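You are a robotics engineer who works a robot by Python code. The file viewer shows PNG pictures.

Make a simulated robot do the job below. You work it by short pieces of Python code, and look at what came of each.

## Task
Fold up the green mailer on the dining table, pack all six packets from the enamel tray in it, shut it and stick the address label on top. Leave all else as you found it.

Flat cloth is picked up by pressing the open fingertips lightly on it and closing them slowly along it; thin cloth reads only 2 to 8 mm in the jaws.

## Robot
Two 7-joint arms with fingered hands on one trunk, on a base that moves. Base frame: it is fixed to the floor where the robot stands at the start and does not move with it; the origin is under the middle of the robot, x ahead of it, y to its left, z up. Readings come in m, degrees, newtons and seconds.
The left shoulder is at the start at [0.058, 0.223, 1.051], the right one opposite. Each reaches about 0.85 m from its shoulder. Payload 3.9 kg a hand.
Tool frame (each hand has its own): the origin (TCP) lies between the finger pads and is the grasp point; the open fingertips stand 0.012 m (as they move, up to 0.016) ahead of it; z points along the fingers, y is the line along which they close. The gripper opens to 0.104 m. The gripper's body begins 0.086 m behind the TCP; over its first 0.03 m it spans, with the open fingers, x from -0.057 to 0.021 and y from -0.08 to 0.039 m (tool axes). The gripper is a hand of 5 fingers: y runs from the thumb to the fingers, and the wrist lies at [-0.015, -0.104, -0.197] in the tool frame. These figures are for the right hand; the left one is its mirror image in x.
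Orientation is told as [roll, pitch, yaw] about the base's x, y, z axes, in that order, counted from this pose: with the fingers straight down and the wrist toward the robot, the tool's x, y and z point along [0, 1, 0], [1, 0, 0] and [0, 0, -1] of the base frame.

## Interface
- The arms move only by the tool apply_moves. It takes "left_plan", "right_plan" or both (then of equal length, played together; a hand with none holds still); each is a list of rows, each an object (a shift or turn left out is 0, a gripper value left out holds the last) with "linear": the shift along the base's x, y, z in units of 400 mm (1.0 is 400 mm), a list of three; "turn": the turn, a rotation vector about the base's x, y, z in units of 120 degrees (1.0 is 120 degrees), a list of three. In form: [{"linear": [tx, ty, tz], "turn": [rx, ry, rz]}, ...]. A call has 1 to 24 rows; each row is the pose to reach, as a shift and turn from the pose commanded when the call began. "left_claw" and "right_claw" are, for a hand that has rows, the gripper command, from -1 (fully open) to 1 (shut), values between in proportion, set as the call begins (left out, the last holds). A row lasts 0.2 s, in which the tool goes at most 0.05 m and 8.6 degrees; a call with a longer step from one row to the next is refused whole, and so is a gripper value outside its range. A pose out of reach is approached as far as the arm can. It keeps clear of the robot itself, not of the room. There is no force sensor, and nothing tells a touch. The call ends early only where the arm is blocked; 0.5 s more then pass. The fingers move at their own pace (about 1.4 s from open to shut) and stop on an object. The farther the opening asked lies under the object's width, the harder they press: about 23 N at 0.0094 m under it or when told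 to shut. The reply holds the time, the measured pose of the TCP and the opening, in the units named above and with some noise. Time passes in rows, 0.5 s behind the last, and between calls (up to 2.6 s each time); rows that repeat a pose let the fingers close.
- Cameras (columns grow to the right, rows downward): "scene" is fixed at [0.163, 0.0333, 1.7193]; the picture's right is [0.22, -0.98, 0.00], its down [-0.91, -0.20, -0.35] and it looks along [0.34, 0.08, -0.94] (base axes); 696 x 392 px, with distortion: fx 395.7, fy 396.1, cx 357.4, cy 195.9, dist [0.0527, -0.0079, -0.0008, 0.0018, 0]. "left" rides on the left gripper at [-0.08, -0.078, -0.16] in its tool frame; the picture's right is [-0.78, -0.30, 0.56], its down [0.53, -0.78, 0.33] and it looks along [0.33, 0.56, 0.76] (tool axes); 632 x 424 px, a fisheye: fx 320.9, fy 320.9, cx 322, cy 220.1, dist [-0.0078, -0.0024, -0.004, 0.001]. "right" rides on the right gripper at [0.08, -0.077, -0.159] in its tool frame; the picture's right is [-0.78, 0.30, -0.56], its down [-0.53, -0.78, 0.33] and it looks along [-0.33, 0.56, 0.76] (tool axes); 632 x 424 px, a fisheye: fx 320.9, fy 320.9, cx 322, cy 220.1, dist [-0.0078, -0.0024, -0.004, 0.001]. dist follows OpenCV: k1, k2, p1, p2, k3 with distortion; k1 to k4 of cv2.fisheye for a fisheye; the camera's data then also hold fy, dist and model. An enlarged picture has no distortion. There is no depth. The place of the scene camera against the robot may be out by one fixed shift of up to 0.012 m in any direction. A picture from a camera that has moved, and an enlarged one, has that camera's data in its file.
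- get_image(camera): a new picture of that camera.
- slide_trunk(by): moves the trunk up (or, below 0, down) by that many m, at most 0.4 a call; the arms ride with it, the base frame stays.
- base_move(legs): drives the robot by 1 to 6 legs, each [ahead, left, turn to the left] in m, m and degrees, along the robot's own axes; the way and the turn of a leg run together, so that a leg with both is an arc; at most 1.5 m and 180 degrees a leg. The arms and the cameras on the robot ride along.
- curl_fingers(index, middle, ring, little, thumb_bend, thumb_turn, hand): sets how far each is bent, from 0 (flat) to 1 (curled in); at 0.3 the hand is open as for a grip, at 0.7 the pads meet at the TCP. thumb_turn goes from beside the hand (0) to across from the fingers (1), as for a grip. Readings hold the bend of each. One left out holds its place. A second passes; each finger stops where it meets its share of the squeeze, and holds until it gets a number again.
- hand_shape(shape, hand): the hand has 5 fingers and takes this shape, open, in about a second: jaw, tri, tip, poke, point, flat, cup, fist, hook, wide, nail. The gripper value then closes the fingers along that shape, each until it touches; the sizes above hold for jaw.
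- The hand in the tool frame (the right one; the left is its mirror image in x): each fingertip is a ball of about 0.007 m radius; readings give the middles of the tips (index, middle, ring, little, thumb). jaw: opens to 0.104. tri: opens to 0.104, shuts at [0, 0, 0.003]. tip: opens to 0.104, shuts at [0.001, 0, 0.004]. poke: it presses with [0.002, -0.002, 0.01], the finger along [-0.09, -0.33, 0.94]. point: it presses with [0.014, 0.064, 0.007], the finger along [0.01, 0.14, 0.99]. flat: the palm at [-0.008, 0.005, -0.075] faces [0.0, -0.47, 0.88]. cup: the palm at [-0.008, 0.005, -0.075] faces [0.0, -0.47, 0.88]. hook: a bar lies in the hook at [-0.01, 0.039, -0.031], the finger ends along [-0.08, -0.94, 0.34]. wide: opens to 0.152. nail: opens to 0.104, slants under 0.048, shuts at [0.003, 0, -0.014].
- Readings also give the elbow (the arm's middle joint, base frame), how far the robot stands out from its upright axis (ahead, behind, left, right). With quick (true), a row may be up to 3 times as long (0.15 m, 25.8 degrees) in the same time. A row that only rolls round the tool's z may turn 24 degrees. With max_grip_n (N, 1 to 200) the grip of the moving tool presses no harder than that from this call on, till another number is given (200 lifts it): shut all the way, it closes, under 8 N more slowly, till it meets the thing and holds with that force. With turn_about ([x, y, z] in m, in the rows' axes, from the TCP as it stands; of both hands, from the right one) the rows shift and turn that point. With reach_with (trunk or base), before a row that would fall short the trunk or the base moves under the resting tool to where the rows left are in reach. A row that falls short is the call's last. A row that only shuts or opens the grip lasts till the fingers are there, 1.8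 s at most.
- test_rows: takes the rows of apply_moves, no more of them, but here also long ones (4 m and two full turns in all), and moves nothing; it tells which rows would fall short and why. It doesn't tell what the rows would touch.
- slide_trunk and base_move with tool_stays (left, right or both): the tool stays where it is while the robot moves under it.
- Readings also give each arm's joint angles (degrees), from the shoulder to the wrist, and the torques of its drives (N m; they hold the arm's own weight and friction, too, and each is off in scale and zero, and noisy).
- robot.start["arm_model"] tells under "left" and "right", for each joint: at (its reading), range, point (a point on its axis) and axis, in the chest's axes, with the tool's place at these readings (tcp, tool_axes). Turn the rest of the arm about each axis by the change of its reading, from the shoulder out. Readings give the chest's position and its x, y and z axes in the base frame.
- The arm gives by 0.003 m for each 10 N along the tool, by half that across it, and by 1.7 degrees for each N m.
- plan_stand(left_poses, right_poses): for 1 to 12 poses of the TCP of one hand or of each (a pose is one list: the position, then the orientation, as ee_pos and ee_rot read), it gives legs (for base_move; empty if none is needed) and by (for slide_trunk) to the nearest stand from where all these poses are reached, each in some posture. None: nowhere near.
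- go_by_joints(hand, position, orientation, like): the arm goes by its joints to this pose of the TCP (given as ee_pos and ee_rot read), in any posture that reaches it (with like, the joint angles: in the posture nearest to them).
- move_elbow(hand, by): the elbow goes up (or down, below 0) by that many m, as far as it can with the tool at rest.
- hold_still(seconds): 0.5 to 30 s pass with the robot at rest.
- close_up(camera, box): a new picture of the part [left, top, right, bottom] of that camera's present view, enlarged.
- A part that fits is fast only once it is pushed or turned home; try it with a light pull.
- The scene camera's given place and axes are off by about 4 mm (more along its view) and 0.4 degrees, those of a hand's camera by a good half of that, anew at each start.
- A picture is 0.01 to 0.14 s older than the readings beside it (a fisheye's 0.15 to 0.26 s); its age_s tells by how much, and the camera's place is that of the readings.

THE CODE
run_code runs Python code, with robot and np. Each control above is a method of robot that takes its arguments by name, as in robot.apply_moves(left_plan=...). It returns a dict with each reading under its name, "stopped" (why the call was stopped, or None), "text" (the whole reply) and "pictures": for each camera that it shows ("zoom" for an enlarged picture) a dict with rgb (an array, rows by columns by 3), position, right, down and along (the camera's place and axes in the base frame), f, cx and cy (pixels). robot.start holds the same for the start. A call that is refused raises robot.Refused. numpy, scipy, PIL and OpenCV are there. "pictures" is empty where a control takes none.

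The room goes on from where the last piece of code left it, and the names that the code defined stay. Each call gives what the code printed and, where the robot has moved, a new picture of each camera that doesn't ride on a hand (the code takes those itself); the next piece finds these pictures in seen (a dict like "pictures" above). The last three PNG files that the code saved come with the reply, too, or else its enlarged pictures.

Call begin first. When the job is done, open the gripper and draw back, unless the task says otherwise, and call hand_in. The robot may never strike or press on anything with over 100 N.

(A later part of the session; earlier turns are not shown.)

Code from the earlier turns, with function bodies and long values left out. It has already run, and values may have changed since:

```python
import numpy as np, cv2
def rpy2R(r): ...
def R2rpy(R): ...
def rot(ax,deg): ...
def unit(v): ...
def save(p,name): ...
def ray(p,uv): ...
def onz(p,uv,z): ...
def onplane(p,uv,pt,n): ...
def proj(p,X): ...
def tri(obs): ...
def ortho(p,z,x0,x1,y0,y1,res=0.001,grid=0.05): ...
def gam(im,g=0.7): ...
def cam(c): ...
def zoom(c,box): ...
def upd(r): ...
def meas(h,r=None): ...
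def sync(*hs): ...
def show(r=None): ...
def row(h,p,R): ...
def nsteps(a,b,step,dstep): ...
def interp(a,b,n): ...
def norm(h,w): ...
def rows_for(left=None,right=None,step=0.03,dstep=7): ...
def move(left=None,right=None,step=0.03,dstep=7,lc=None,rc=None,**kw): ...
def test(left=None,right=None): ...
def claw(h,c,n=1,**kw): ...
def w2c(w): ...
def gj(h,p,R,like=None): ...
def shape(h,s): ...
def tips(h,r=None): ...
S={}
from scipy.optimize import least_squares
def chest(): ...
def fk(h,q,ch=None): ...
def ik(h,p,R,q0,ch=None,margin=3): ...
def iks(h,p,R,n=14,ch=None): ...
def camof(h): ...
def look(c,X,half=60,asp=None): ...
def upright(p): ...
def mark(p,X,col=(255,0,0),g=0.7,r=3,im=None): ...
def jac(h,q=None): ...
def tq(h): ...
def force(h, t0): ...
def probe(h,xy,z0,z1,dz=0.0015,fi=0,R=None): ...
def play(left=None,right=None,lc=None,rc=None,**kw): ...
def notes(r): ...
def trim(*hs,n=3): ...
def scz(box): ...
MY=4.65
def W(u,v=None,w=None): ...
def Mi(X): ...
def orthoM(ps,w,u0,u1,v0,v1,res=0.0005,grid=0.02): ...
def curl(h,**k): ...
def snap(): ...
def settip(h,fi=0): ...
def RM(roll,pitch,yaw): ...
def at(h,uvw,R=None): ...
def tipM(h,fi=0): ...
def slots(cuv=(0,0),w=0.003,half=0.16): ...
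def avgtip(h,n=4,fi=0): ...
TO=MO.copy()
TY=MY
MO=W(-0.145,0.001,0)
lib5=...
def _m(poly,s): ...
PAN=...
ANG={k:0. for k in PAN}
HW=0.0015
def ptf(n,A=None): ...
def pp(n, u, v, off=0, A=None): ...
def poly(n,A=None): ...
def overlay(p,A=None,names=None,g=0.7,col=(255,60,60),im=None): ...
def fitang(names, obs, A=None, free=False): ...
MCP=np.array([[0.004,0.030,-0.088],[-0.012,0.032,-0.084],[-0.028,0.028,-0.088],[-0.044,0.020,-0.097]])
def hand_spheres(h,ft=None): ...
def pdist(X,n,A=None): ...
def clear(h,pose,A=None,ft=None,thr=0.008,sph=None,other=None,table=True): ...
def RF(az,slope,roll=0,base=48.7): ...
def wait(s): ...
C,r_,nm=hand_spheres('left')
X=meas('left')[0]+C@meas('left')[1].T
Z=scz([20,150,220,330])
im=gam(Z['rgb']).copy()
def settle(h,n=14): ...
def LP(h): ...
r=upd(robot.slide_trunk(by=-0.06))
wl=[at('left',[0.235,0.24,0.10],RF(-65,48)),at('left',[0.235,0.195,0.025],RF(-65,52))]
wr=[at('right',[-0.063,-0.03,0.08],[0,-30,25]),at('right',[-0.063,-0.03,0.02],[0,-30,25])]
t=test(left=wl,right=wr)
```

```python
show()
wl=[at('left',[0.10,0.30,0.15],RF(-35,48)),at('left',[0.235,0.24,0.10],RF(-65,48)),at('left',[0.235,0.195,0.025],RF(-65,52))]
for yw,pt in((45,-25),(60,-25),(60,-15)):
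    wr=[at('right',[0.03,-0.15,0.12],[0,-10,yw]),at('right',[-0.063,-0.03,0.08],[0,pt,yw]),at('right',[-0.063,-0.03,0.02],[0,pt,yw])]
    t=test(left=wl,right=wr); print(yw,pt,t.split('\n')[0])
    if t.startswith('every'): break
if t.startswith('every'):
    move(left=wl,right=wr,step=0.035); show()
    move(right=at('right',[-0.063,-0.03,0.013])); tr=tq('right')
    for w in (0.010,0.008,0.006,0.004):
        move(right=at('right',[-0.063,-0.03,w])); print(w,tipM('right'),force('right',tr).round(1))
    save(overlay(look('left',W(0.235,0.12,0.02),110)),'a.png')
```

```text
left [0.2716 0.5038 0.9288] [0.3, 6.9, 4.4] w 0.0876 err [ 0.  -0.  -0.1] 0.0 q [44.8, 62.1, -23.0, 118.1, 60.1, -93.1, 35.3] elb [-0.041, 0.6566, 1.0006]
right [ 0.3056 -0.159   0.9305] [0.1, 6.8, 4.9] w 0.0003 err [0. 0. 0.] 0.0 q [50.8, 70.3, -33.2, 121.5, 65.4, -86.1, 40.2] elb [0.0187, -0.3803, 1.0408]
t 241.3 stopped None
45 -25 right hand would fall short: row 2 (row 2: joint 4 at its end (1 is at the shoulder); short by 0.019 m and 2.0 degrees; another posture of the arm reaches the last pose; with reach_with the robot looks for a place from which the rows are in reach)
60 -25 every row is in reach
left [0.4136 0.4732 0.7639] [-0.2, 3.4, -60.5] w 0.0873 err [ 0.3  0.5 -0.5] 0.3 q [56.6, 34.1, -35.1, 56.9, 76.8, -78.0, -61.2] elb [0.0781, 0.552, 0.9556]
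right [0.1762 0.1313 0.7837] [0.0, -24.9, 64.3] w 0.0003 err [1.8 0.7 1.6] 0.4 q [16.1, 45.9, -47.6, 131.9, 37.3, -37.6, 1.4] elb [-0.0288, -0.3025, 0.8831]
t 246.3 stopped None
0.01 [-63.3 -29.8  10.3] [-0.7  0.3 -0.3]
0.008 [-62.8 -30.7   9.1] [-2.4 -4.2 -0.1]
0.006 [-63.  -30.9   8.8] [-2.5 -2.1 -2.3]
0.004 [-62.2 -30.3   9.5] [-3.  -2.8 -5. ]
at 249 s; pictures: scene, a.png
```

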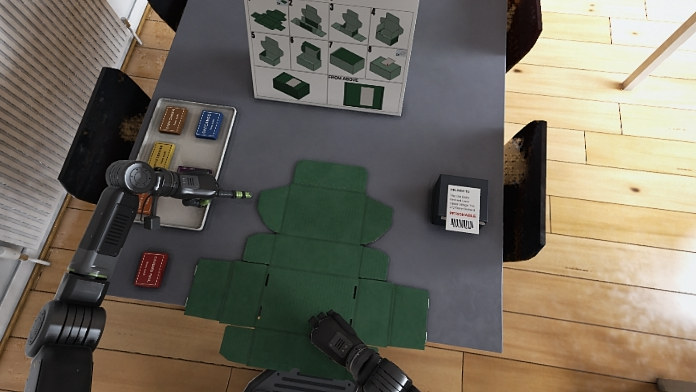

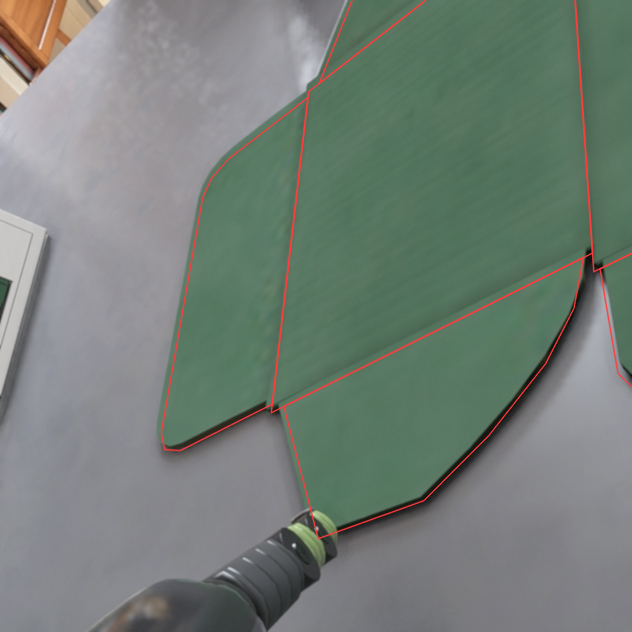

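```python
for w in (0.002,0.0,-0.002):
    move(right=at('right',[-0.063,-0.03,w])); print(w,tipM('right'),force('right',tr).round(1),S['r']['right_fingertips'][0])
Za=look('left',W(0.235,0.12,0.02),110); save(overlay(Za),'a.png')
```

```text
0.002 [-62.1 -30.1   7.4] [-2.   0.2 -7.2] [0.0021, 0.0005, 0.0031]
0.0 [-61.9 -30.    7.4] [-3.5 -4.  -8. ] [0.0021, 0.0005, 0.0031]
-0.002 [-62.1 -30.1   7.3] [-3.7 -4.2 -9.6] [0.0021, 0.0005, 0.0031]
at 250 s; pictures: scene, a.png
```

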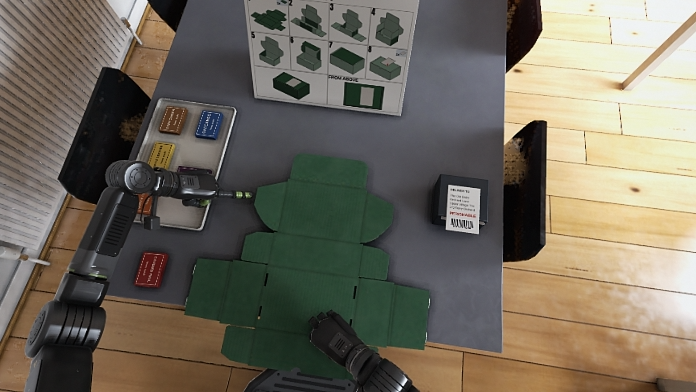

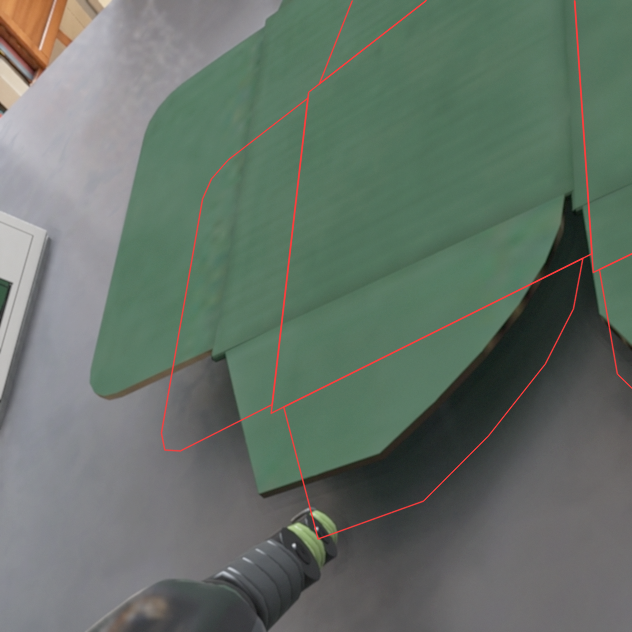

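```python
def onv(p,uv,v): return (Mi(onplane(p,uv,W(0,v,0),rot('z',MY)@[0,1,0]))*1000).round(1)
def onu(p,uv,u): return (Mi(onplane(p,uv,W(u,0,0),rot('z',MY)@[1,0,0]))*1000).round(1)
def onw(p,uv,w): return (Mi(onz(p,uv,MO[2]+w))*1000).round(1)
print(onv(Za,[(260,493),(382,455)],0.172),onv(Za,[(213,354),(566,195)],0.101))
for w in (-0.004,-0.0055):
    move(right=at('right',[-0.063,-0.03,w])); print(w,tipM('right'),force('right',tr).round(1),S['r']['right_fingertips'][0])
Za=look('left',W(0.235,0.12,0.02),110); save(overlay(Za),'a.png')
```

```text
[[256.3 172.   31.8]
 [210.9 172.   26.9]] [[286.5 101.   35.6]
 [151.2 101.   23.1]]
-0.004 [-62.3 -30.4   6.9] [ -2.2  -2.7 -11.9] [0.0021, 0.0, 0.0029]
-0.0055 [-64.1 -28.1  -1.5] [ 1.2 -3.6 -3.3] [0.0021, 0.0, 0.0029]
at 252 s; pictures: scene, a.png
```

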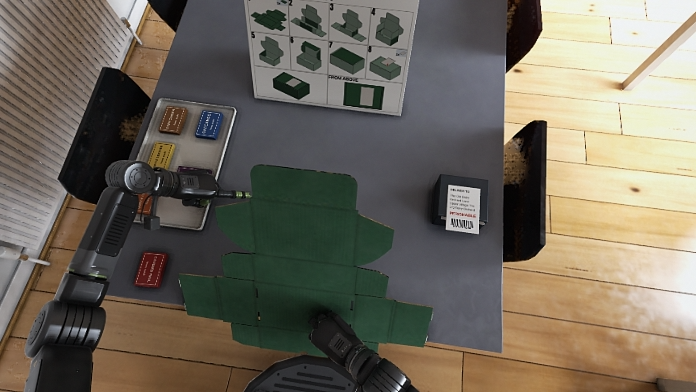

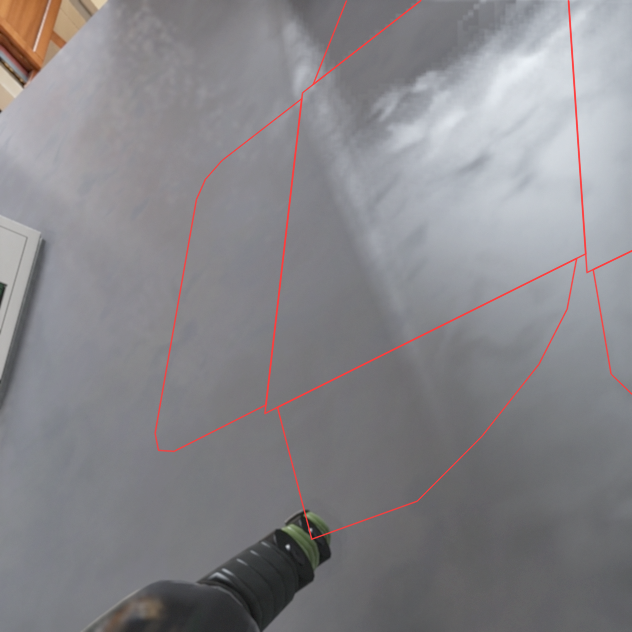

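```python
Zs=scz([150,140,470,392]); save(overlay(Zs),'a.png')
p=cam('left'); q=cam('right'); save(gam(np.hstack([p['rgb'],q['rgb']])),'b.png')
```

```text
at 252 s; pictures: a.png, b.png
```

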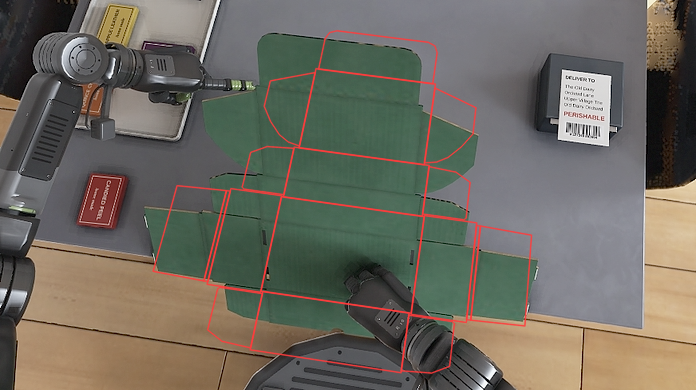

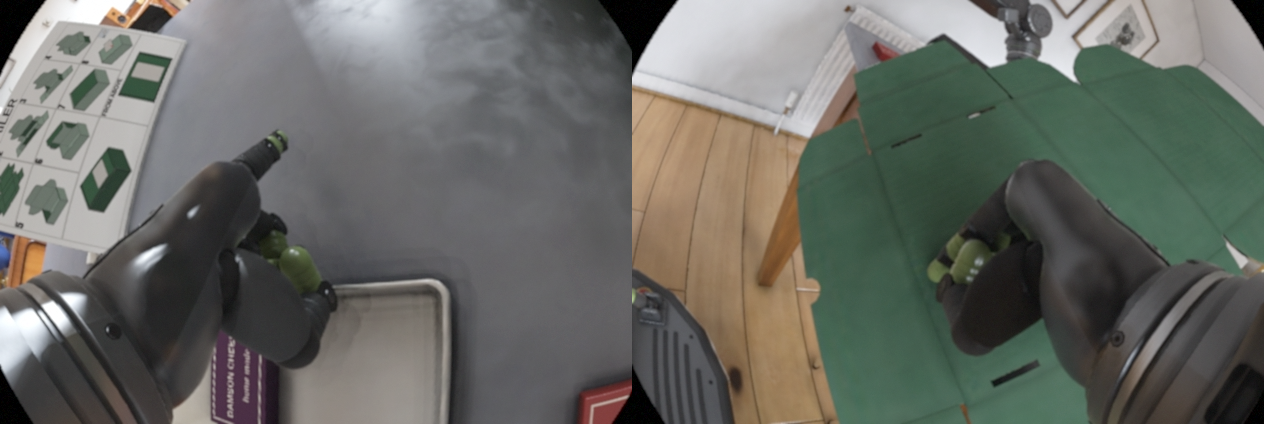

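```python
obs=[(Zs,('IL',65,277.5),(145,207)),(Zs,('IL',-65,277.5),(156,270)),(Zs,('IR',65,-277.5),(537,260)),(Zs,('IR',-65,-277.5),(530,321)),(Zs,('dL',257,172),(203,99)),(Zs,('dR',257,-172),(476,135)),
 (q,('floor',-37.5,105.7),(906-632,141)),(q,('floor',37.5,105.7),(982-632,112)),(q,('floor',-37.5,-105.7),(1015-632,374)),(q,('F',-140,0),(820-632,291))]
def f(x):
    out=[]
    for p_,(n,u,v),uv in obs:
        X=pp(n,u,v)+[x[1],x[2],0]; X=rot('z',x[3])@X; e0=np.array([-0.045,0,0]); X=rot('y',-x[0])@(X-e0)+e0
        X=W(X); d=ray(p_,uv)[0]; e=X-p_['position']; out+=list((e-d*(e@d))*1000)
    return out
s=least_squares(f,[30,0,0,0]); print(s.x,np.linalg.norm(s.fun.reshape(-1,3),axis=1).round(1))
wl=[at('left',[0.225,0.18,0.06],RF(-65,40)),at('left',[0.228,0.140,0.08],RF(-65,25))]
print(test(left=wl)); print(clear('left',wl[1],thr=0.04))
```

```text
[51.408  -0.0044  0.0033  0.615 ] [ 2.   1.8  2.4 13.   2.5  0.6  5.   5.4  5.9  2.4]
every row is in reach
left fingertips at the last pose, as now bent (base frame): [[0.449, 0.326, 0.841], [0.417, 0.425, 0.819], [0.427, 0.438, 0.826], [0.436, 0.447, 0.83], [0.405, 0.414, 0.814]]
at 252 s; pictures: scene
```

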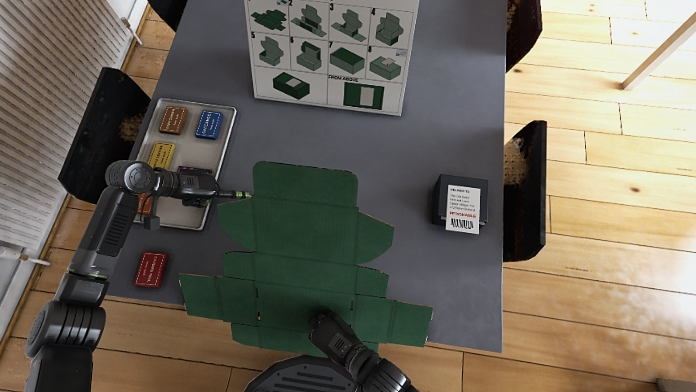

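```python
rw=rows_for(left=wl,step=0.02); n=len(rw['left'])
R_=[at('right',[-0.063,-0.03,w]) for w in np.r_[np.linspace(-0.005,-0.003,n),np.linspace(-0.002,0.006,10)]]
L_=rw['left']+[rw['left'][-1]]*10
play(left=L_,right=R_); show(); print(tipM('left'),tipM('right'))
p=cam('left'); q=cam('right'); save(gam(np.hstack([p['rgb'],q['rgb']])),'b.png')
Zs=scz([150,140,470,392]); save(overlay(Zs),'a.png')
```

```text
left [0.421  0.4011 0.7794] [-0.3, -23.4, -60.3] w 0.088 err [0.5 0.8 2.5] 0.4 q [44.3, 31.2, -21.6, 63.2, 92.9, -69.1, -70.3] elb [0.0476, 0.5399, 0.91]
right [0.1733 0.1305 0.7684] [0.1, -24.8, 64.3] w 0.0003 err [-1.1 -0.1  0.3] 0.4 q [15.0, 46.0, -48.4, 130.0, 36.9, -35.0, 0.1] elb [-0.0266, -0.3007, 0.8845]
t 255.2 stopped None
[229.5 139.6  85. ] [-61.3 -26.6   7.1]
at 255 s; pictures: scene, b.png, a.png
```

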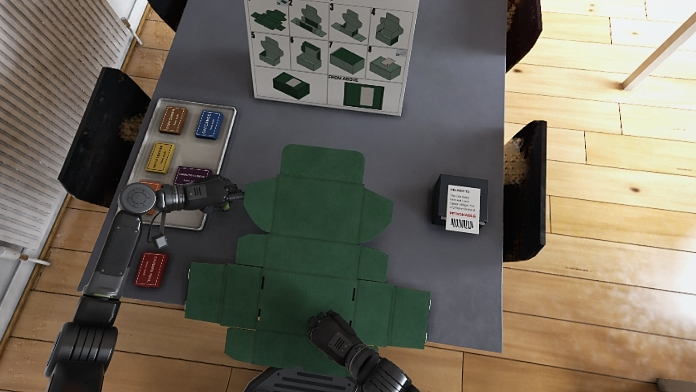

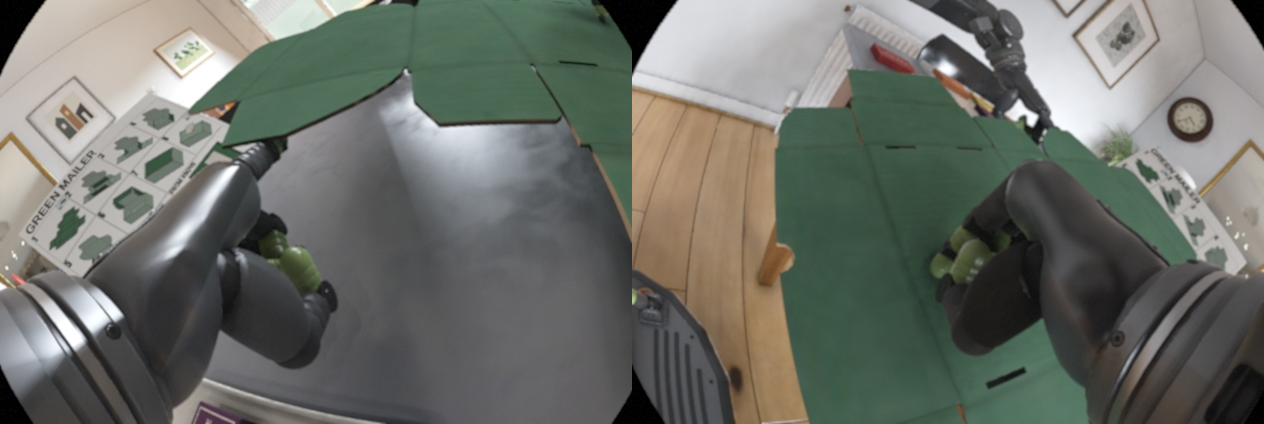

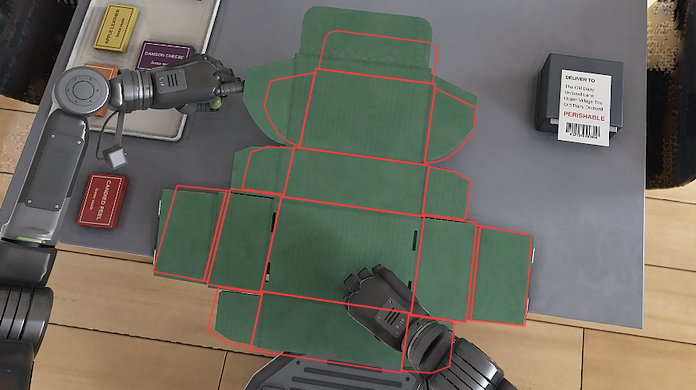

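```python
move(right=at('right',[-0.063,-0.03,0.02]),step=0.005)
move(right=[at('right',[-0.04,-0.02,0.05]),at('right',[0.025,0.01,0.06])],step=0.02)
move(right=at('right',[0.028,0.01,0.038]),step=0.01); tr=tq('right')
move(right=at('right',[0.03,0.01,0.004]),step=0.004); print(tipM('left'),tipM('right'),force('right',tr).round(1))
p=cam('left'); q=cam('right'); save(np.hstack([overlay(p,{'B':30}),overlay(q,{'B':30})]),'b.png')
Zs=scz([150,120,470,392]); save(overlay(Zs,{'B':30}),'a.png')
```

```text
[228.7 142.3  81.1] [30.3 12.2  9.4] [-4.8 -5.  -4.8]
at 262 s; pictures: scene, b.png, a.png
```

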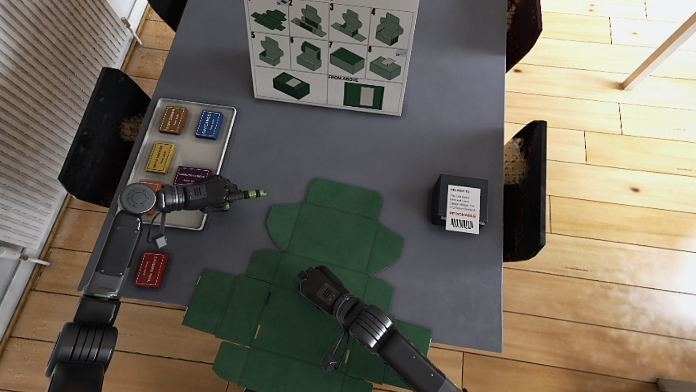

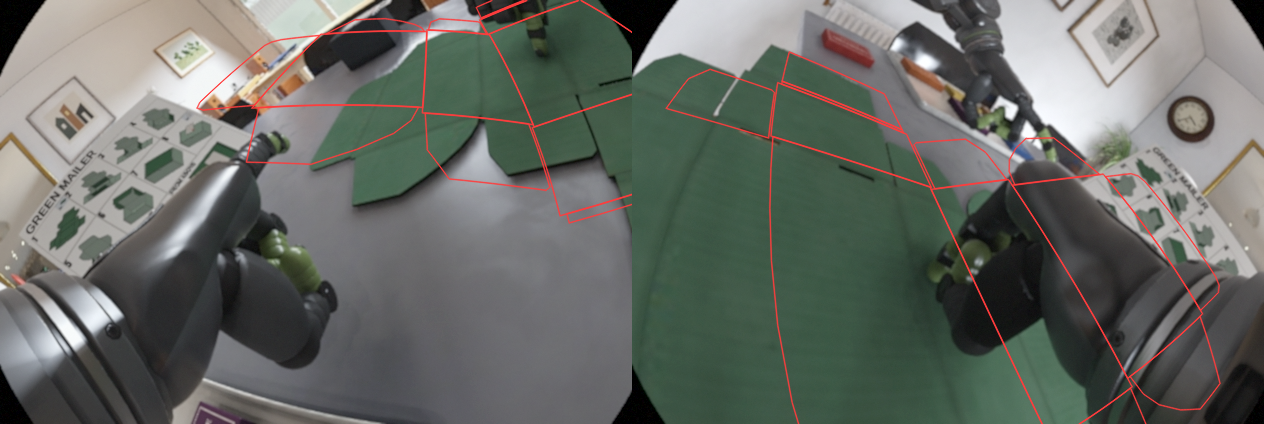

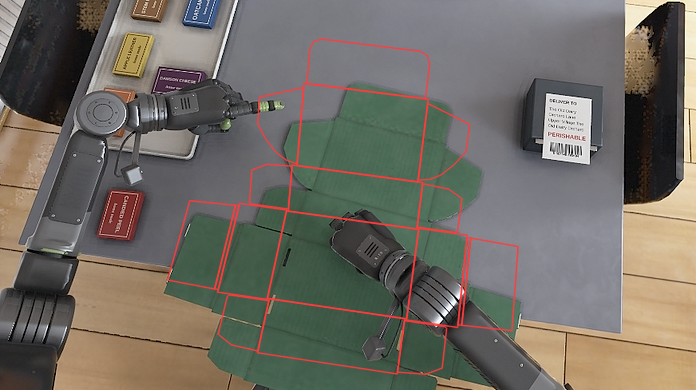

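```python
obs=[(Zs,('IL',65,277.5),(193,214)),(Zs,('IL',-65,277.5),(165,292)),(Zs,('IR',65,-277.5),(521,300)),(Zs,('dL',257,172),(294,119)),(Zs,('dR',257,-172),(481,166)),(Zs,('lid',289,101),(337,118)),(Zs,('lid',289,-101),(445,144))]
res=fitang([],obs,free=True); print(res)
def rebase(d):
    global MO,MY
    MO=W(d['du']/1000,d['dv']/1000,0); MY+=d['dyaw']; print('MO in table frame',((MO-TO)@rot('z',TY)*1000).round(1),'yaw',round(MY-TY,2))
rebase(res[0])
save(overlay(Zs),'a.png'); print(tipM('right'))
```

```text
({'du': -50.0, 'dv': -6.7, 'dyaw': -6.5}, array([4.2, 1.3, 1.7, 7.3, 5.8, 5.2, 3.3]))
MO in table frame [-195.    -5.7   -1. ] yaw -6.5
[77.6 27.9  9.4]
at 262 s; pictures: a.png
```

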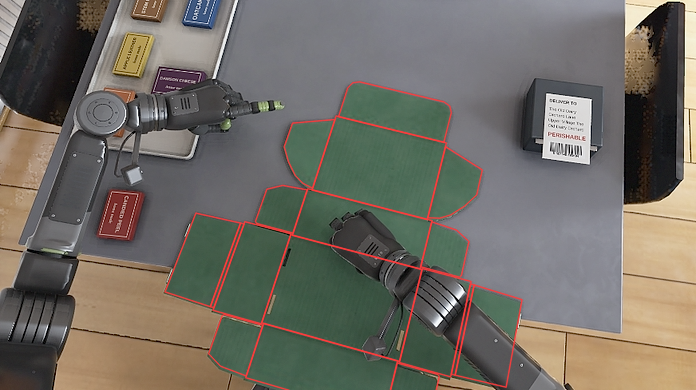

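```python
move(right=(S['right'][0]+[0,0,0.02],None),step=0.005)
move(right=(S['right'][0]+[0.0,-0.10,0.12],None),left=(S['left'][0]+[-0.03,0.02,0.12],None),step=0.03)
shape('left','poke'); settle('left'); settip('right')
r=upd(robot.base_move(legs=[[-0.12,0,0]])); trim(); print(r['robot x, y, heading'],r['chest position'])
def Tf(u,v,w): return Mi(TO+rot('z',TY)@np.array([u,v,w-0.001]))
wl=[at('left',[-0.09,0.24,0.10],[0,-15,-15]),at('left',[-0.085,0.24,-0.002],[0,-15,-15])]
wr=[at('right',[-0.09,-0.24,0.10],[0,-15,25]),at('right',[-0.085,-0.24,-0.002],[0,-15,25])]
print(test(left=wl,right=wr)); print(clear('left',wl[1],thr=0.02)); print(clear('right',wr[1],thr=0.02))
Zs=scz([160,160,460,392]); save(overlay(Zs),'a.png')
```

```text
left [0.71, 0.93, 0.95, 0.96, 1.0, 1.0] [-0.0021 -0.0004  0.0028]
[-0.2723, 0.1304, 4.3] [-0.2765, 0.1275, 1.1173]
right hand would fall short: row 1, 2 (row 1: joint 4 at its end (1 is at the shoulder); short by 0.065 m and 16.0 degrees; another posture of the arm reaches the last pose; with reach_with the robot looks for a place from which the rows are in reach)
left fingertips at the last pose, as now bent (base frame): [[0.106, 0.4, 0.757], [0.093, 0.415, 0.805], [0.093, 0.432, 0.813], [0.094, 0.444, 0.817], [0.091, 0.4, 0.799]]
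right fingertips at the last pose, as now bent (base frame): [[0.091, -0.081, 0.757], [0.08, -0.099, 0.804], [0.081, -0.116, 0.811], [0.084, -0.128, 0.816], [0.076, -0.084, 0.798]]
IL/f0 d:10 IL/f0 m:16
IR/f0 d:10 IR/f0 m:16
at 271 s; pictures: scene, a.png
```

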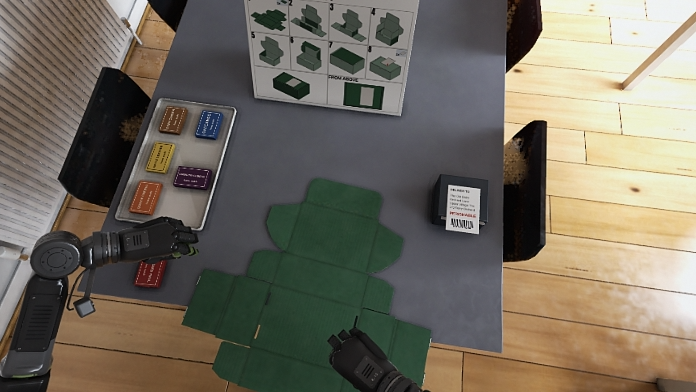

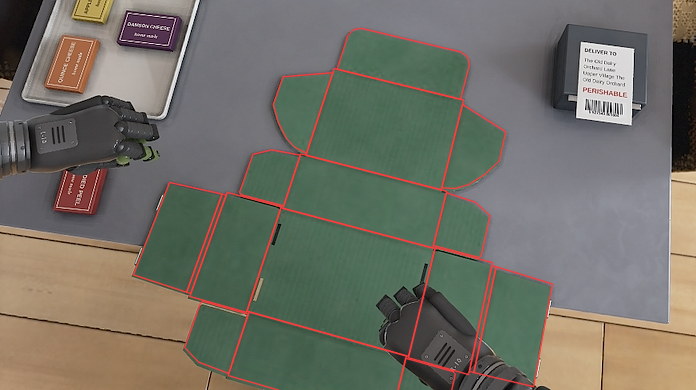

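```python
r=upd(robot.slide_trunk(by=0.08)); trim()
wl=[at('left',[-0.09,0.24,0.07],[0,-12,-15]),at('left',[-0.087,0.24,-0.002],[0,-12,-15])]
wr=[at('right',[-0.09,-0.24,0.07],[0,-12,30]),at('right',[-0.087,-0.24,-0.002],[0,-12,30])]
t=test(left=wl,right=wr); print(t)
if t.startswith('every'):
    move(left=wl[0],right=wr[0],step=0.035); move(left=wl[1],right=wr[1],step=0.015); show(); print(tipM('left'),tipM('right'))
    a=look('left',tips('left')[0],70); b=look('right',tips('right')[0],70); save(np.hstack([overlay(a),overlay(b)]),'a.png')
```

```text
every row is in reach
left fingertips at the last pose, as now bent (base frame): [[0.105, 0.399, 0.756], [0.094, 0.414, 0.805], [0.094, 0.431, 0.813], [0.096, 0.443, 0.818], [0.092, 0.399, 0.799]]
right fingertips at the last pose, as now bent (base frame): [[0.089, -0.079, 0.756], [0.082, -0.097, 0.804], [0.085, -0.113, 0.811], [0.088, -0.125, 0.816], [0.076, -0.083, 0.798]]
left [0.1038 0.4013 0.7585] [0.0, -12.2, -16.8] w 0.0 err [-1.1 -0.5 -1.3] 0.2 q [-10.8, 30.3, -5.8, 113.5, 33.0, -46.8, -6.5] elb [-0.3231, 0.5106, 0.9178]
right [ 0.0894 -0.0829  0.7592] [0.0, -12.2, 28.1] w 0.0003 err [ 0.9  0.4 -0.2] 0.2 q [-11.5, 56.1, -27.0, 120.5, 14.7, -32.3, 32.6] elb [-0.2458, -0.3655, 1.0076]
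t 278.3 stopped None
[-88.1 239.5  -3.3] [ -86.1 -239.6   -2.2]
at 278 s; pictures: scene, a.png
```

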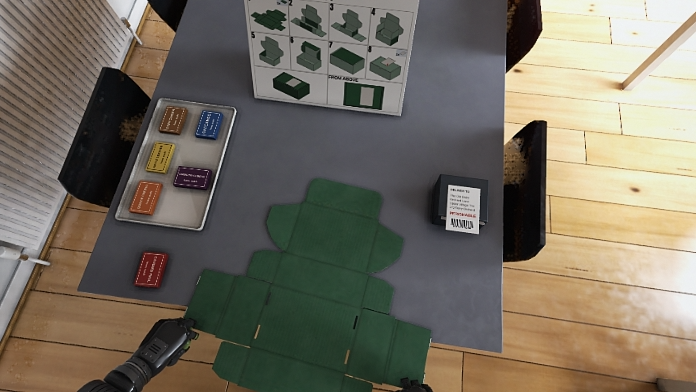

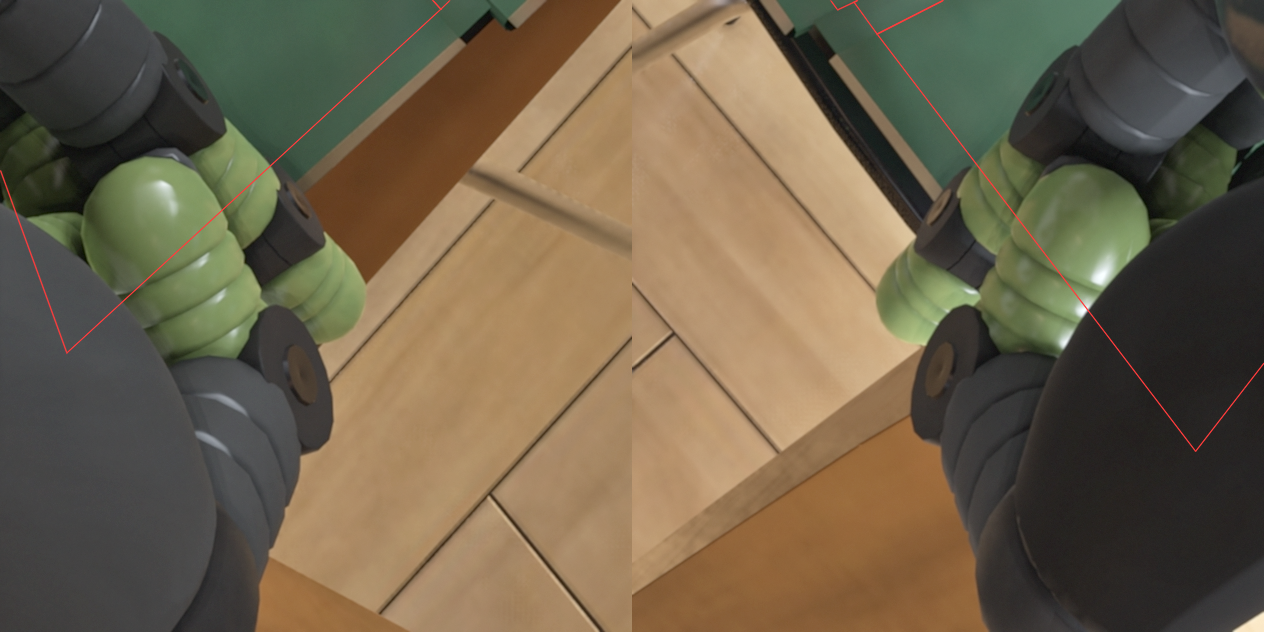

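```python
move(left=at('left',Tf(-0.2395,0.232,-0.003)),right=at('right',Tf(-0.2395,-0.232,-0.003)),step=0.005)
move(left=[at('left',Tf(-0.255,0.232,-0.003)),at('left',Tf(-0.255,0.25,0.08))],right=[at('right',Tf(-0.255,-0.232,-0.003)),at('right',Tf(-0.255,-0.25,0.08))],step=0.02)
MO=TO+rot('z',TY)@[-0.165,0.003,-0.001]; MY=TY
def silfit(p,names=(),A=None,free=True,use=None,it=4,draw=True):
    # fit the model's outline to the green region's outline
    im=p['rgb'].astype(float); g=cv2.GaussianBlur(im,(0,0),0.7)
    gr=((g[...,1]>g[...,0]*1.25)&(g[...,1]>g[...,2]*1.06)&(g[...,2]>g[...,0]*0.95)).astype(np.uint8)
    gr=cv2.morphologyEx(gr,cv2.MORPH_CLOSE,np.ones((3,3),np.uint8))
    sd=cv2.distanceTransform(1-gr,cv2.DIST_L2,5)-cv2.distanceTransform(gr,cv2.DIST_L2,5); sd=np.where(sd>0,sd-0.5,sd+0.5).astype(np.float32)
    from scipy.ndimage import map_coordinates
    A0={**ANG,**(A or {})}; x=np.array([A0[n] for n in names]+([0,0,0] if free else []),float)
    def pts(x,n,uv):
        B={**A0,**dict(zip(names,x))}; R,t=ptf(n,B); X=np.c_[uv/1000,np.full(len(uv),HW)]@R.T+t
        if free: X=X@rot('z',x[-1]).T+[x[-3]/1000,x[-2]/1000,0]
        return proj(p,W(X))
    for k in range(it):
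        m=np.zeros(gr.shape,np.uint8)
        for n in PAN: cv2.fillPoly(m,[np.round(pts(x,n,np.array(PAN[n][3],float))).astype(np.int32)],1)
        inner=cv2.erode(cv2.morphologyEx(m,cv2.MORPH_CLOSE,np.ones((5,5),np.uint8)),np.ones((5,5),np.uint8)); sel={}
        for n in use or PAN:
            P=np.array(PAN[n][3],float); P=np.vstack([P,P[:1]]); U=np.vstack([np.linspace(P[i],P[i+1],max(2,int(np.linalg.norm(P[i+1]-P[i])/5)))[:-1] for i in range(len(P)-1)])
            q=pts(x,n,U); ok=(q[:,0]>2)&(q[:,0]<gr.shape[1]-3)&(q[:,1]>2)&(q[:,1]<gr.shape[0]-3); U=U[ok]; q=q[ok].round().astype(int)
            U=U[inner[q[:,1],q[:,0]]==0]
            if len(U): sel[n]=U
        def f(x): return np.concatenate([map_coordinates(sd,pts(x,n,U)[:,::-1].T,order=1,mode='nearest') for n,U in sel.items()])
        s=least_squares(f,x,loss='cauchy',f_scale=[6,3,1.5,1,1,1][k],diff_step=None,x_scale=1.0,jac=lambda x:np.stack([(f(x+e*0.3)-f(x-e*0.3))/0.6 for e in np.eye(len(x))],1),max_nfev=15); x=s.x
    d=dict(zip(list(names)+(['du','dv','dyaw'] if free else []),x.round(1).tolist())); print(d,'inliers %.2f'%np.mean(np.abs(s.fun)<1.5)); return d
Zs=scz([160,140,460,392]); d=silfit(Zs); rebase(d); save(overlay(Zs),'a.png')
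```

```text
{'du': 4.1, 'dv': -10.4, 'dyaw': -0.1} inliers 0.96
MO in table frame [-160.9   -7.4   -1. ] yaw -0.1
at 283 s; pictures: scene, a.png
```

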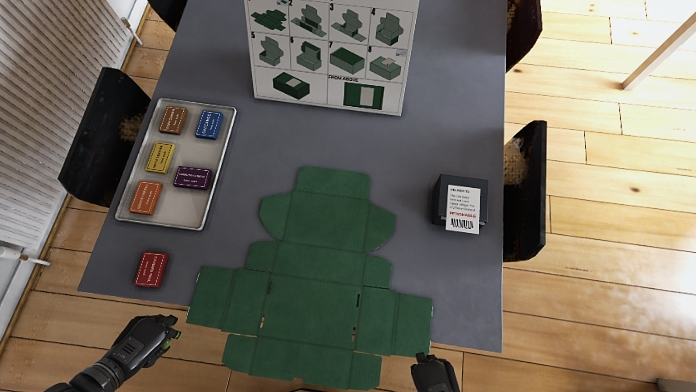

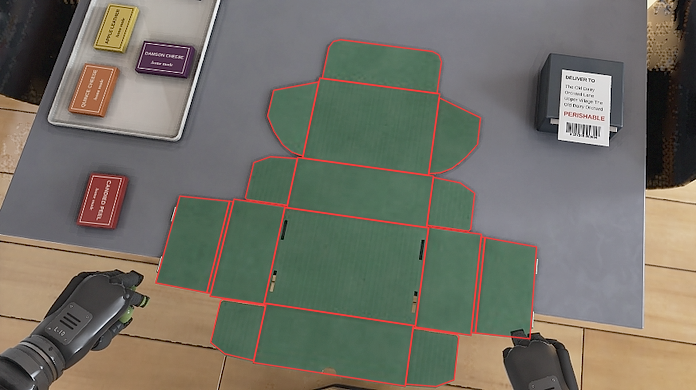

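```python
move(left=at('left',[0.0,0.30,0.24],[0,-5,-25]),right=at('right',[0.0,-0.12,0.22],[0,-15,50]),step=0.04)
r=upd(robot.slide_trunk(by=-0.08)); r=upd(robot.base_move(legs=[[0.10,0,0]])); shape('left','flat'); settle('left'); trim(); print(r['robot x, y, heading'],r['chest position'])
wl=[at('left',[0.20,0.26,0.10],RF(-50,35)),at('left',[0.205,0.205,0.02],RF(-55,33))]
wr=[at('right',[-0.06,0.02,0.08],[0,-20,60]),at('right',[-0.10,0.03,0.02],[0,-20,60])]
t=test(left=wl+[at('left',[0.235,0.145,0.014],RF(-55,33))],right=wr+[at('right',[-0.10,0.03,-0.005])]); print(t)
print(clear('left',at('left',[0.235,0.145,0.014],RF(-55,33)),thr=0.04))
```

```text
left [0.01, 0.0, 0.0, 0.0, 0.71, 0.0] [-0.0109  0.0938 -0.0219]
[-0.1704, 0.1352, 4.3] [-0.1779, 0.1346, 1.118]
every row is in reach
left fingertips at the last pose, as now bent (base frame): [[0.44, 0.322, 0.775], [0.465, 0.326, 0.775], [0.476, 0.347, 0.778], [0.477, 0.381, 0.783], [0.39, 0.336, 0.789]]
right fingertips at the last pose, as now bent (base frame): [[0.114, 0.18, 0.754], [0.114, 0.159, 0.801], [0.124, 0.145, 0.808], [0.132, 0.136, 0.814], [0.103, 0.169, 0.795]]
dL/f0 d:4 dL/f1 d:4 table/f0 d:7 table/f1 d:7 table/f2 d:10 dL/f2 d:12 dL/f1 m:14 table/f3 d:15 table/f1 m:17 dL/f2 m:18 dL/th d:18 dL/f0 m:19 table/f2 m:20 table/th d:20 table/f0 m:22 dL/f1 p:27 table/th m:27 table/f1 p:28 table/f2 p:30 table/f3 m:30 dL/f3 d:32 eBL/th m:34 dL/f0 p:34 dL/th m:35 eBL/th d:36 lid/f0 d:37 dL/f2 p:37 table/f0 p:37 lid/f1 d:39
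at 293 s; pictures: scene
```

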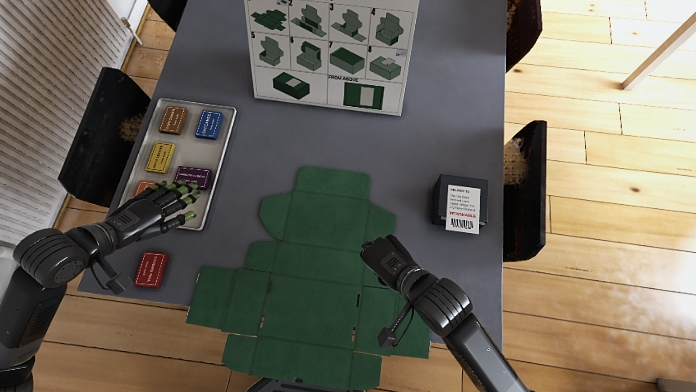

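```python
wl=[at('left',[0.20,0.26,0.10],RF(-60,35)),at('left',[0.215,0.205,0.02],RF(-73,33))]
t=test(left=wl+[at('left',[0.228,0.145,0.014],RF(-73,33))],right=wr); print(t)
if t.startswith('every'):
    move(left=wl,right=wr,step=0.03); show()
    move(right=at('right',[-0.10,0.03,0.012]),step=0.005); tr=tq('right')
    move(right=at('right',[-0.10,0.03,0.0]),step=0.002); wait(0.5); print(tipM('right'),force('right',tr).round(1))
    Za=look('left',W(0.225,0.13,0.02),110); save(overlay(Za),'a.png')
```

```text
Traceback (most recent call last):
  File "code49", line 2, in <module>
    t=test(left=wl+[at('left',[0.228,0.145,0.014],RF(-73,33))],right=wr); print(t)
Refused: give rows for one hand, or as many for the one as for the other
at 293 s; pictures: none, as the robot has not moved
```

```python
def test(left=None,right=None):
    D={h:norm(h,v) for h,v in(('left',left),('right',right)) if v is not None}; n=max(len(v) for v in D.values())
    a={h+'_plan':[row(h,*q) for q in v+[v[-1]]*(n-len(v))] for h,v in D.items()}
    return '\n'.join(l for l in robot.test_rows(**a)['text'].split('\n') if 'fingertips at' not in l)
t=test(left=wl+[at('left',[0.228,0.145,0.014],RF(-73,33))],right=wr); print(t)
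if t.startswith('every'):
    move(left=wl,right=wr,step=0.03); show()
    move(right=at('right',[-0.10,0.03,0.012]),step=0.005); tr=tq('right')
    move(right=at('right',[-0.10,0.03,0.0]),step=0.002); wait(0.5); print(tipM('right'),force('right',tr).round(1))
    Za=look('left',W(0.225,0.13,0.02),110); save(overlay(Za),'a.png')
```

```text
every row is in reach
left [0.395  0.4627 0.7335] [0.0, -15.6, -68.6] w 0.0 err [-0.   0.7  1. ] 0.2 q [54.2, 28.1, -20.9, 38.6, 86.8, -81.5, -89.4] elb [0.0667, 0.5242, 0.9377]
right [0.1164 0.1776 0.7813] [-0.1, -19.9, 64.4] w 0.0003 err [-0.7  0.7  0.1] 0.2 q [17.4, 34.9, -54.5, 135.4, 22.8, -53.4, 10.0] elb [-0.039, -0.2529, 0.8464]
t 296.9 stopped None
[-100.    30.1    0.3] [ 0.5 -2.5  0.5]
at 300 s; pictures: scene, a.png
```

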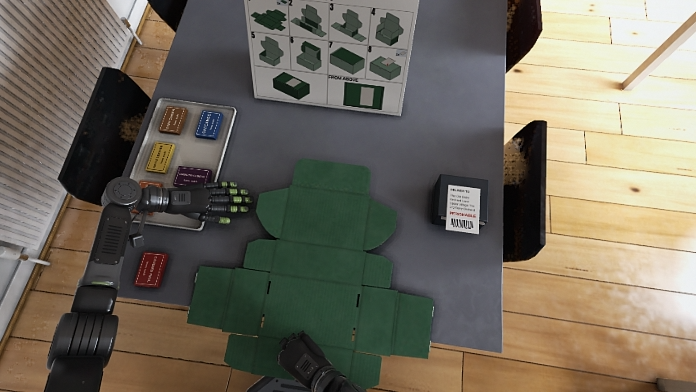

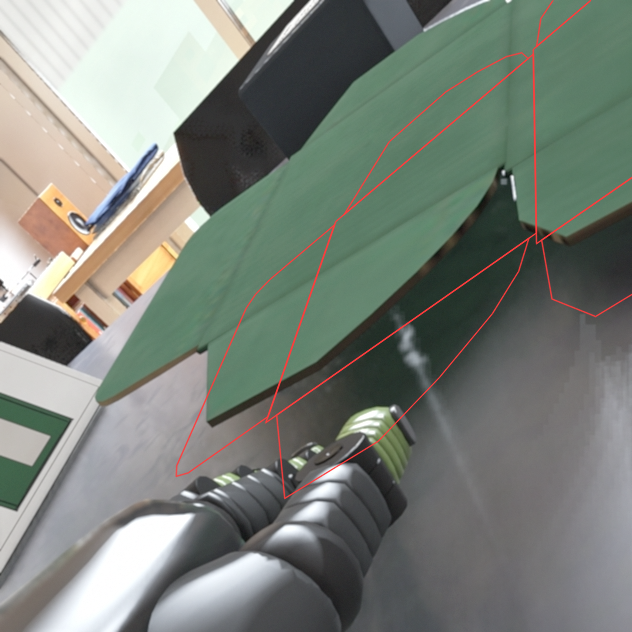

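```python
print(onv(Za,[(208,423),(320,362)],0.172))
move(right=at('right',[-0.10,0.03,-0.002]),step=0.002); wait(0.5)
Za=look('left',W(0.225,0.13,0.02),110); save(overlay(Za),'a.png'); print([tipM('left',i) for i in range(5)])
```

```text
[[255.1 172.   39.3]
 [208.1 172.   33.9]]
[array([215.6, 205.2,  22.1]), array([240.4, 199.8,  22.5]), array([258.7, 213.9,  26.2]), array([273. , 246. ,  31.1]), array([174.9, 237.4,  36.3])]
at 301 s; pictures: scene, a.png
```

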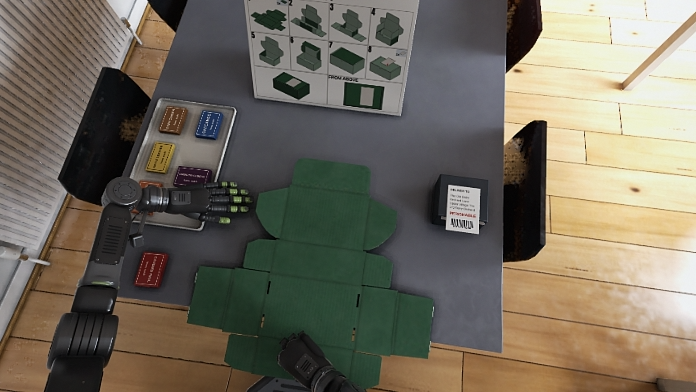

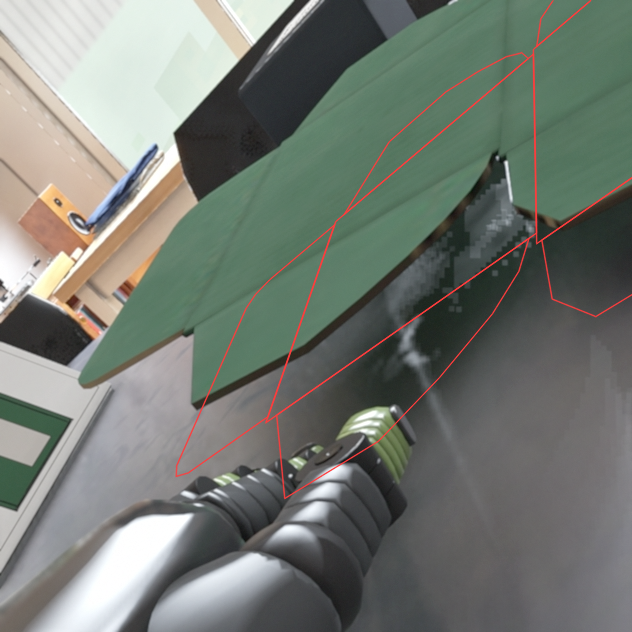

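```python
move(left=[at('left',[0.215,0.195,0.013],RF(-73,32)),at('left',[0.220,0.143,0.012],RF(-73,32))],step=0.008)
move(right=at('right',[-0.10,0.03,0.016]),step=0.003)
move(right=[at('right',[-0.08,0.02,0.045]),at('right',[0.02,0.0,0.045],[0,-25,50])],step=0.025)
move(right=at('right',[0.02,0.0,0.025]),step=0.01); tr=tq('right')
move(right=at('right',[0.02,0.0,0.002]),step=0.004); print(tipM('left'),tipM('right'),force('right',tr).round(1))
Za=look('left',W(0.225,0.13,0.02),110); save(overlay(Za,{'B':13}),'a.png')
Zs=scz([160,140,460,392]); save(overlay(Zs,{'B':13}),'b.png')
```

```text
[218.2 142.7  12.4] [18.8 -0.7  9. ] [-7.  -5.6 -8.7]
at 310 s; pictures: scene, a.png, b.png
```

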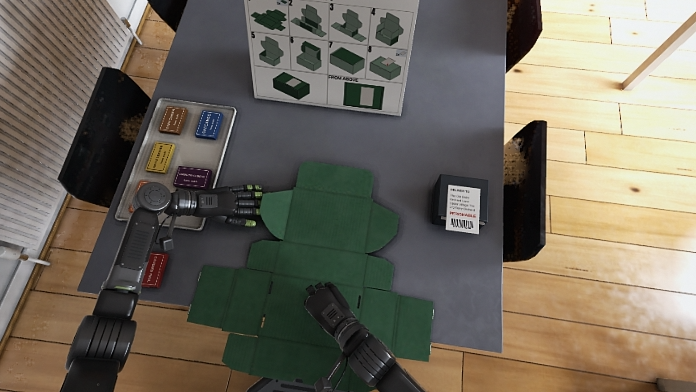

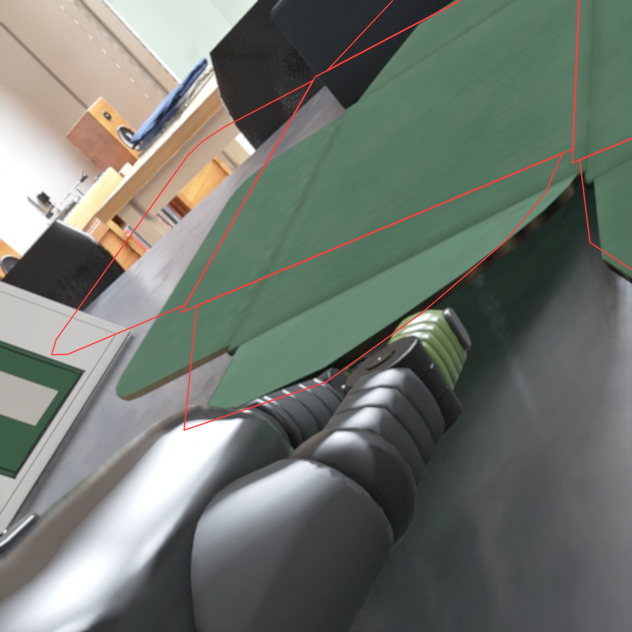

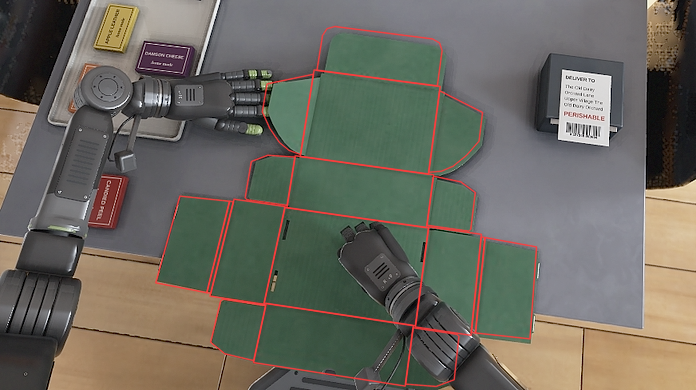

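```python
def backpt(a,rho,v,off=0.010):
    a=np.radians(a); return [0.0705+rho*np.cos(a)+off*np.sin(a),v,0.0015+rho*np.sin(a)-off*np.cos(a)]
K=[(15,0.130,27,3,-73),(25,0.105,20,10,-75),(35,0.09,16,20,-78),(43,0.088,13,26,-80),(52,0.088,10,33,-82)]
wl=[at('left',backpt(a,0.150,v),RF(az,sl,ro)) for a,v,sl,ro,az in K]
for k,w in zip(K,wl): print(k[0],clear('left',w,{'B':k[0],'dL':15},thr=0.012))
print(test(left=wl))
```

```text
15 dL/f0 p:-7 dL/f0 m:-6 dL/f0 d:1 dL/th d:4 dL/f1 p:5 dL/f1 m:6 dL/f2 p:7 dL/f2 m:8 dL/f2 d:11
25 dL/f0 p:-9 dL/f0 m:-8 dL/th d:-5 dL/f0 d:-3 dL/f1 p:1 lid/f0 d:3 dL/f1 m:4 dL/f2 p:4 dL/f2 m:6 dL/th m:6 dL/f1 d:8 dL/f2 d:8 dL/f3 p:9 lid/f1 d:10 lid/f2 d:10 dL/f3 m:10 lid/f0 m:12 dL/palm:12
35 dL/f0 p:-9 dL/f0 m:-8 dL/f0 d:-5 lid/f0 d:-4 dL/th d:-4 lid/f0 m:-3 dL/th m:-3 dL/palm:-2 dL/f1 p:1 dL/f1 m:3 lid/f1 m:4 dL/f2 p:4 lid/f1 d:5 lid/f2 d:5 dL/f1 d:5 dL/f2 m:5 dL/f2 d:5 lid/f2 m:7 dL/f3 p:8 dL/f3 m:9 dL/f3 d:12
43 dL/f0 p:-7 dL/f0 m:-6 dL/f0 d:-5 lid/f0 m:-4 lid/f0 d:-3 dL/th m:-2 dL/th d:-2 dL/palm:-1 lid/f1 m:5 dL/f1 p:5 dL/f1 m:5 lid/f1 d:6 dL/f1 d:6 lid/f2 m:7 lid/f2 d:7 dL/f2 m:7 dL/f2 d:7 dL/f2 p:8
52 dL/f0 m:-4 dL/f0 p:-3 dL/f0 d:-3 lid/f0 m:-2 lid/f0 d:-2 dL/th d:0 dL/th m:1 dL/palm:3 lid/f1 m:7 lid/f1 d:7 dL/f1 m:7 dL/f1 d:7 dL/f1 p:8 lid/f2 m:9 lid/f2 d:9 dL/f2 m:9 dL/f2 d:9 dL/f2 p:12
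every row is in reach
at 310 s; pictures: scene
```

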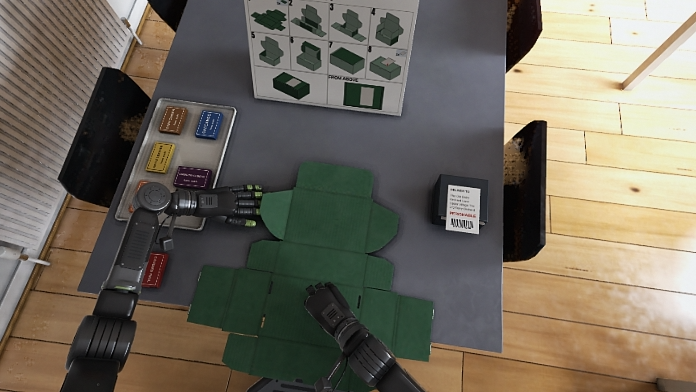

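```python
move(left=wl[:3],step=0.008,dstep=3); print(tipM('left'),tipM('right'),force('right',tr).round(1))
A={'B':35,'dL':20}
q=cam('right'); p=cam('left'); save(np.hstack([overlay(p,A),overlay(q,A)]),'a.png')
Zs=scz([160,120,460,372]); save(overlay(Zs,A),'b.png')
```

```text
[196.4  89.5  84.3] [20.2 -0.5  9.3] [-7.5 -6.4 -9.5]
at 313 s; pictures: scene, a.png, b.png
```

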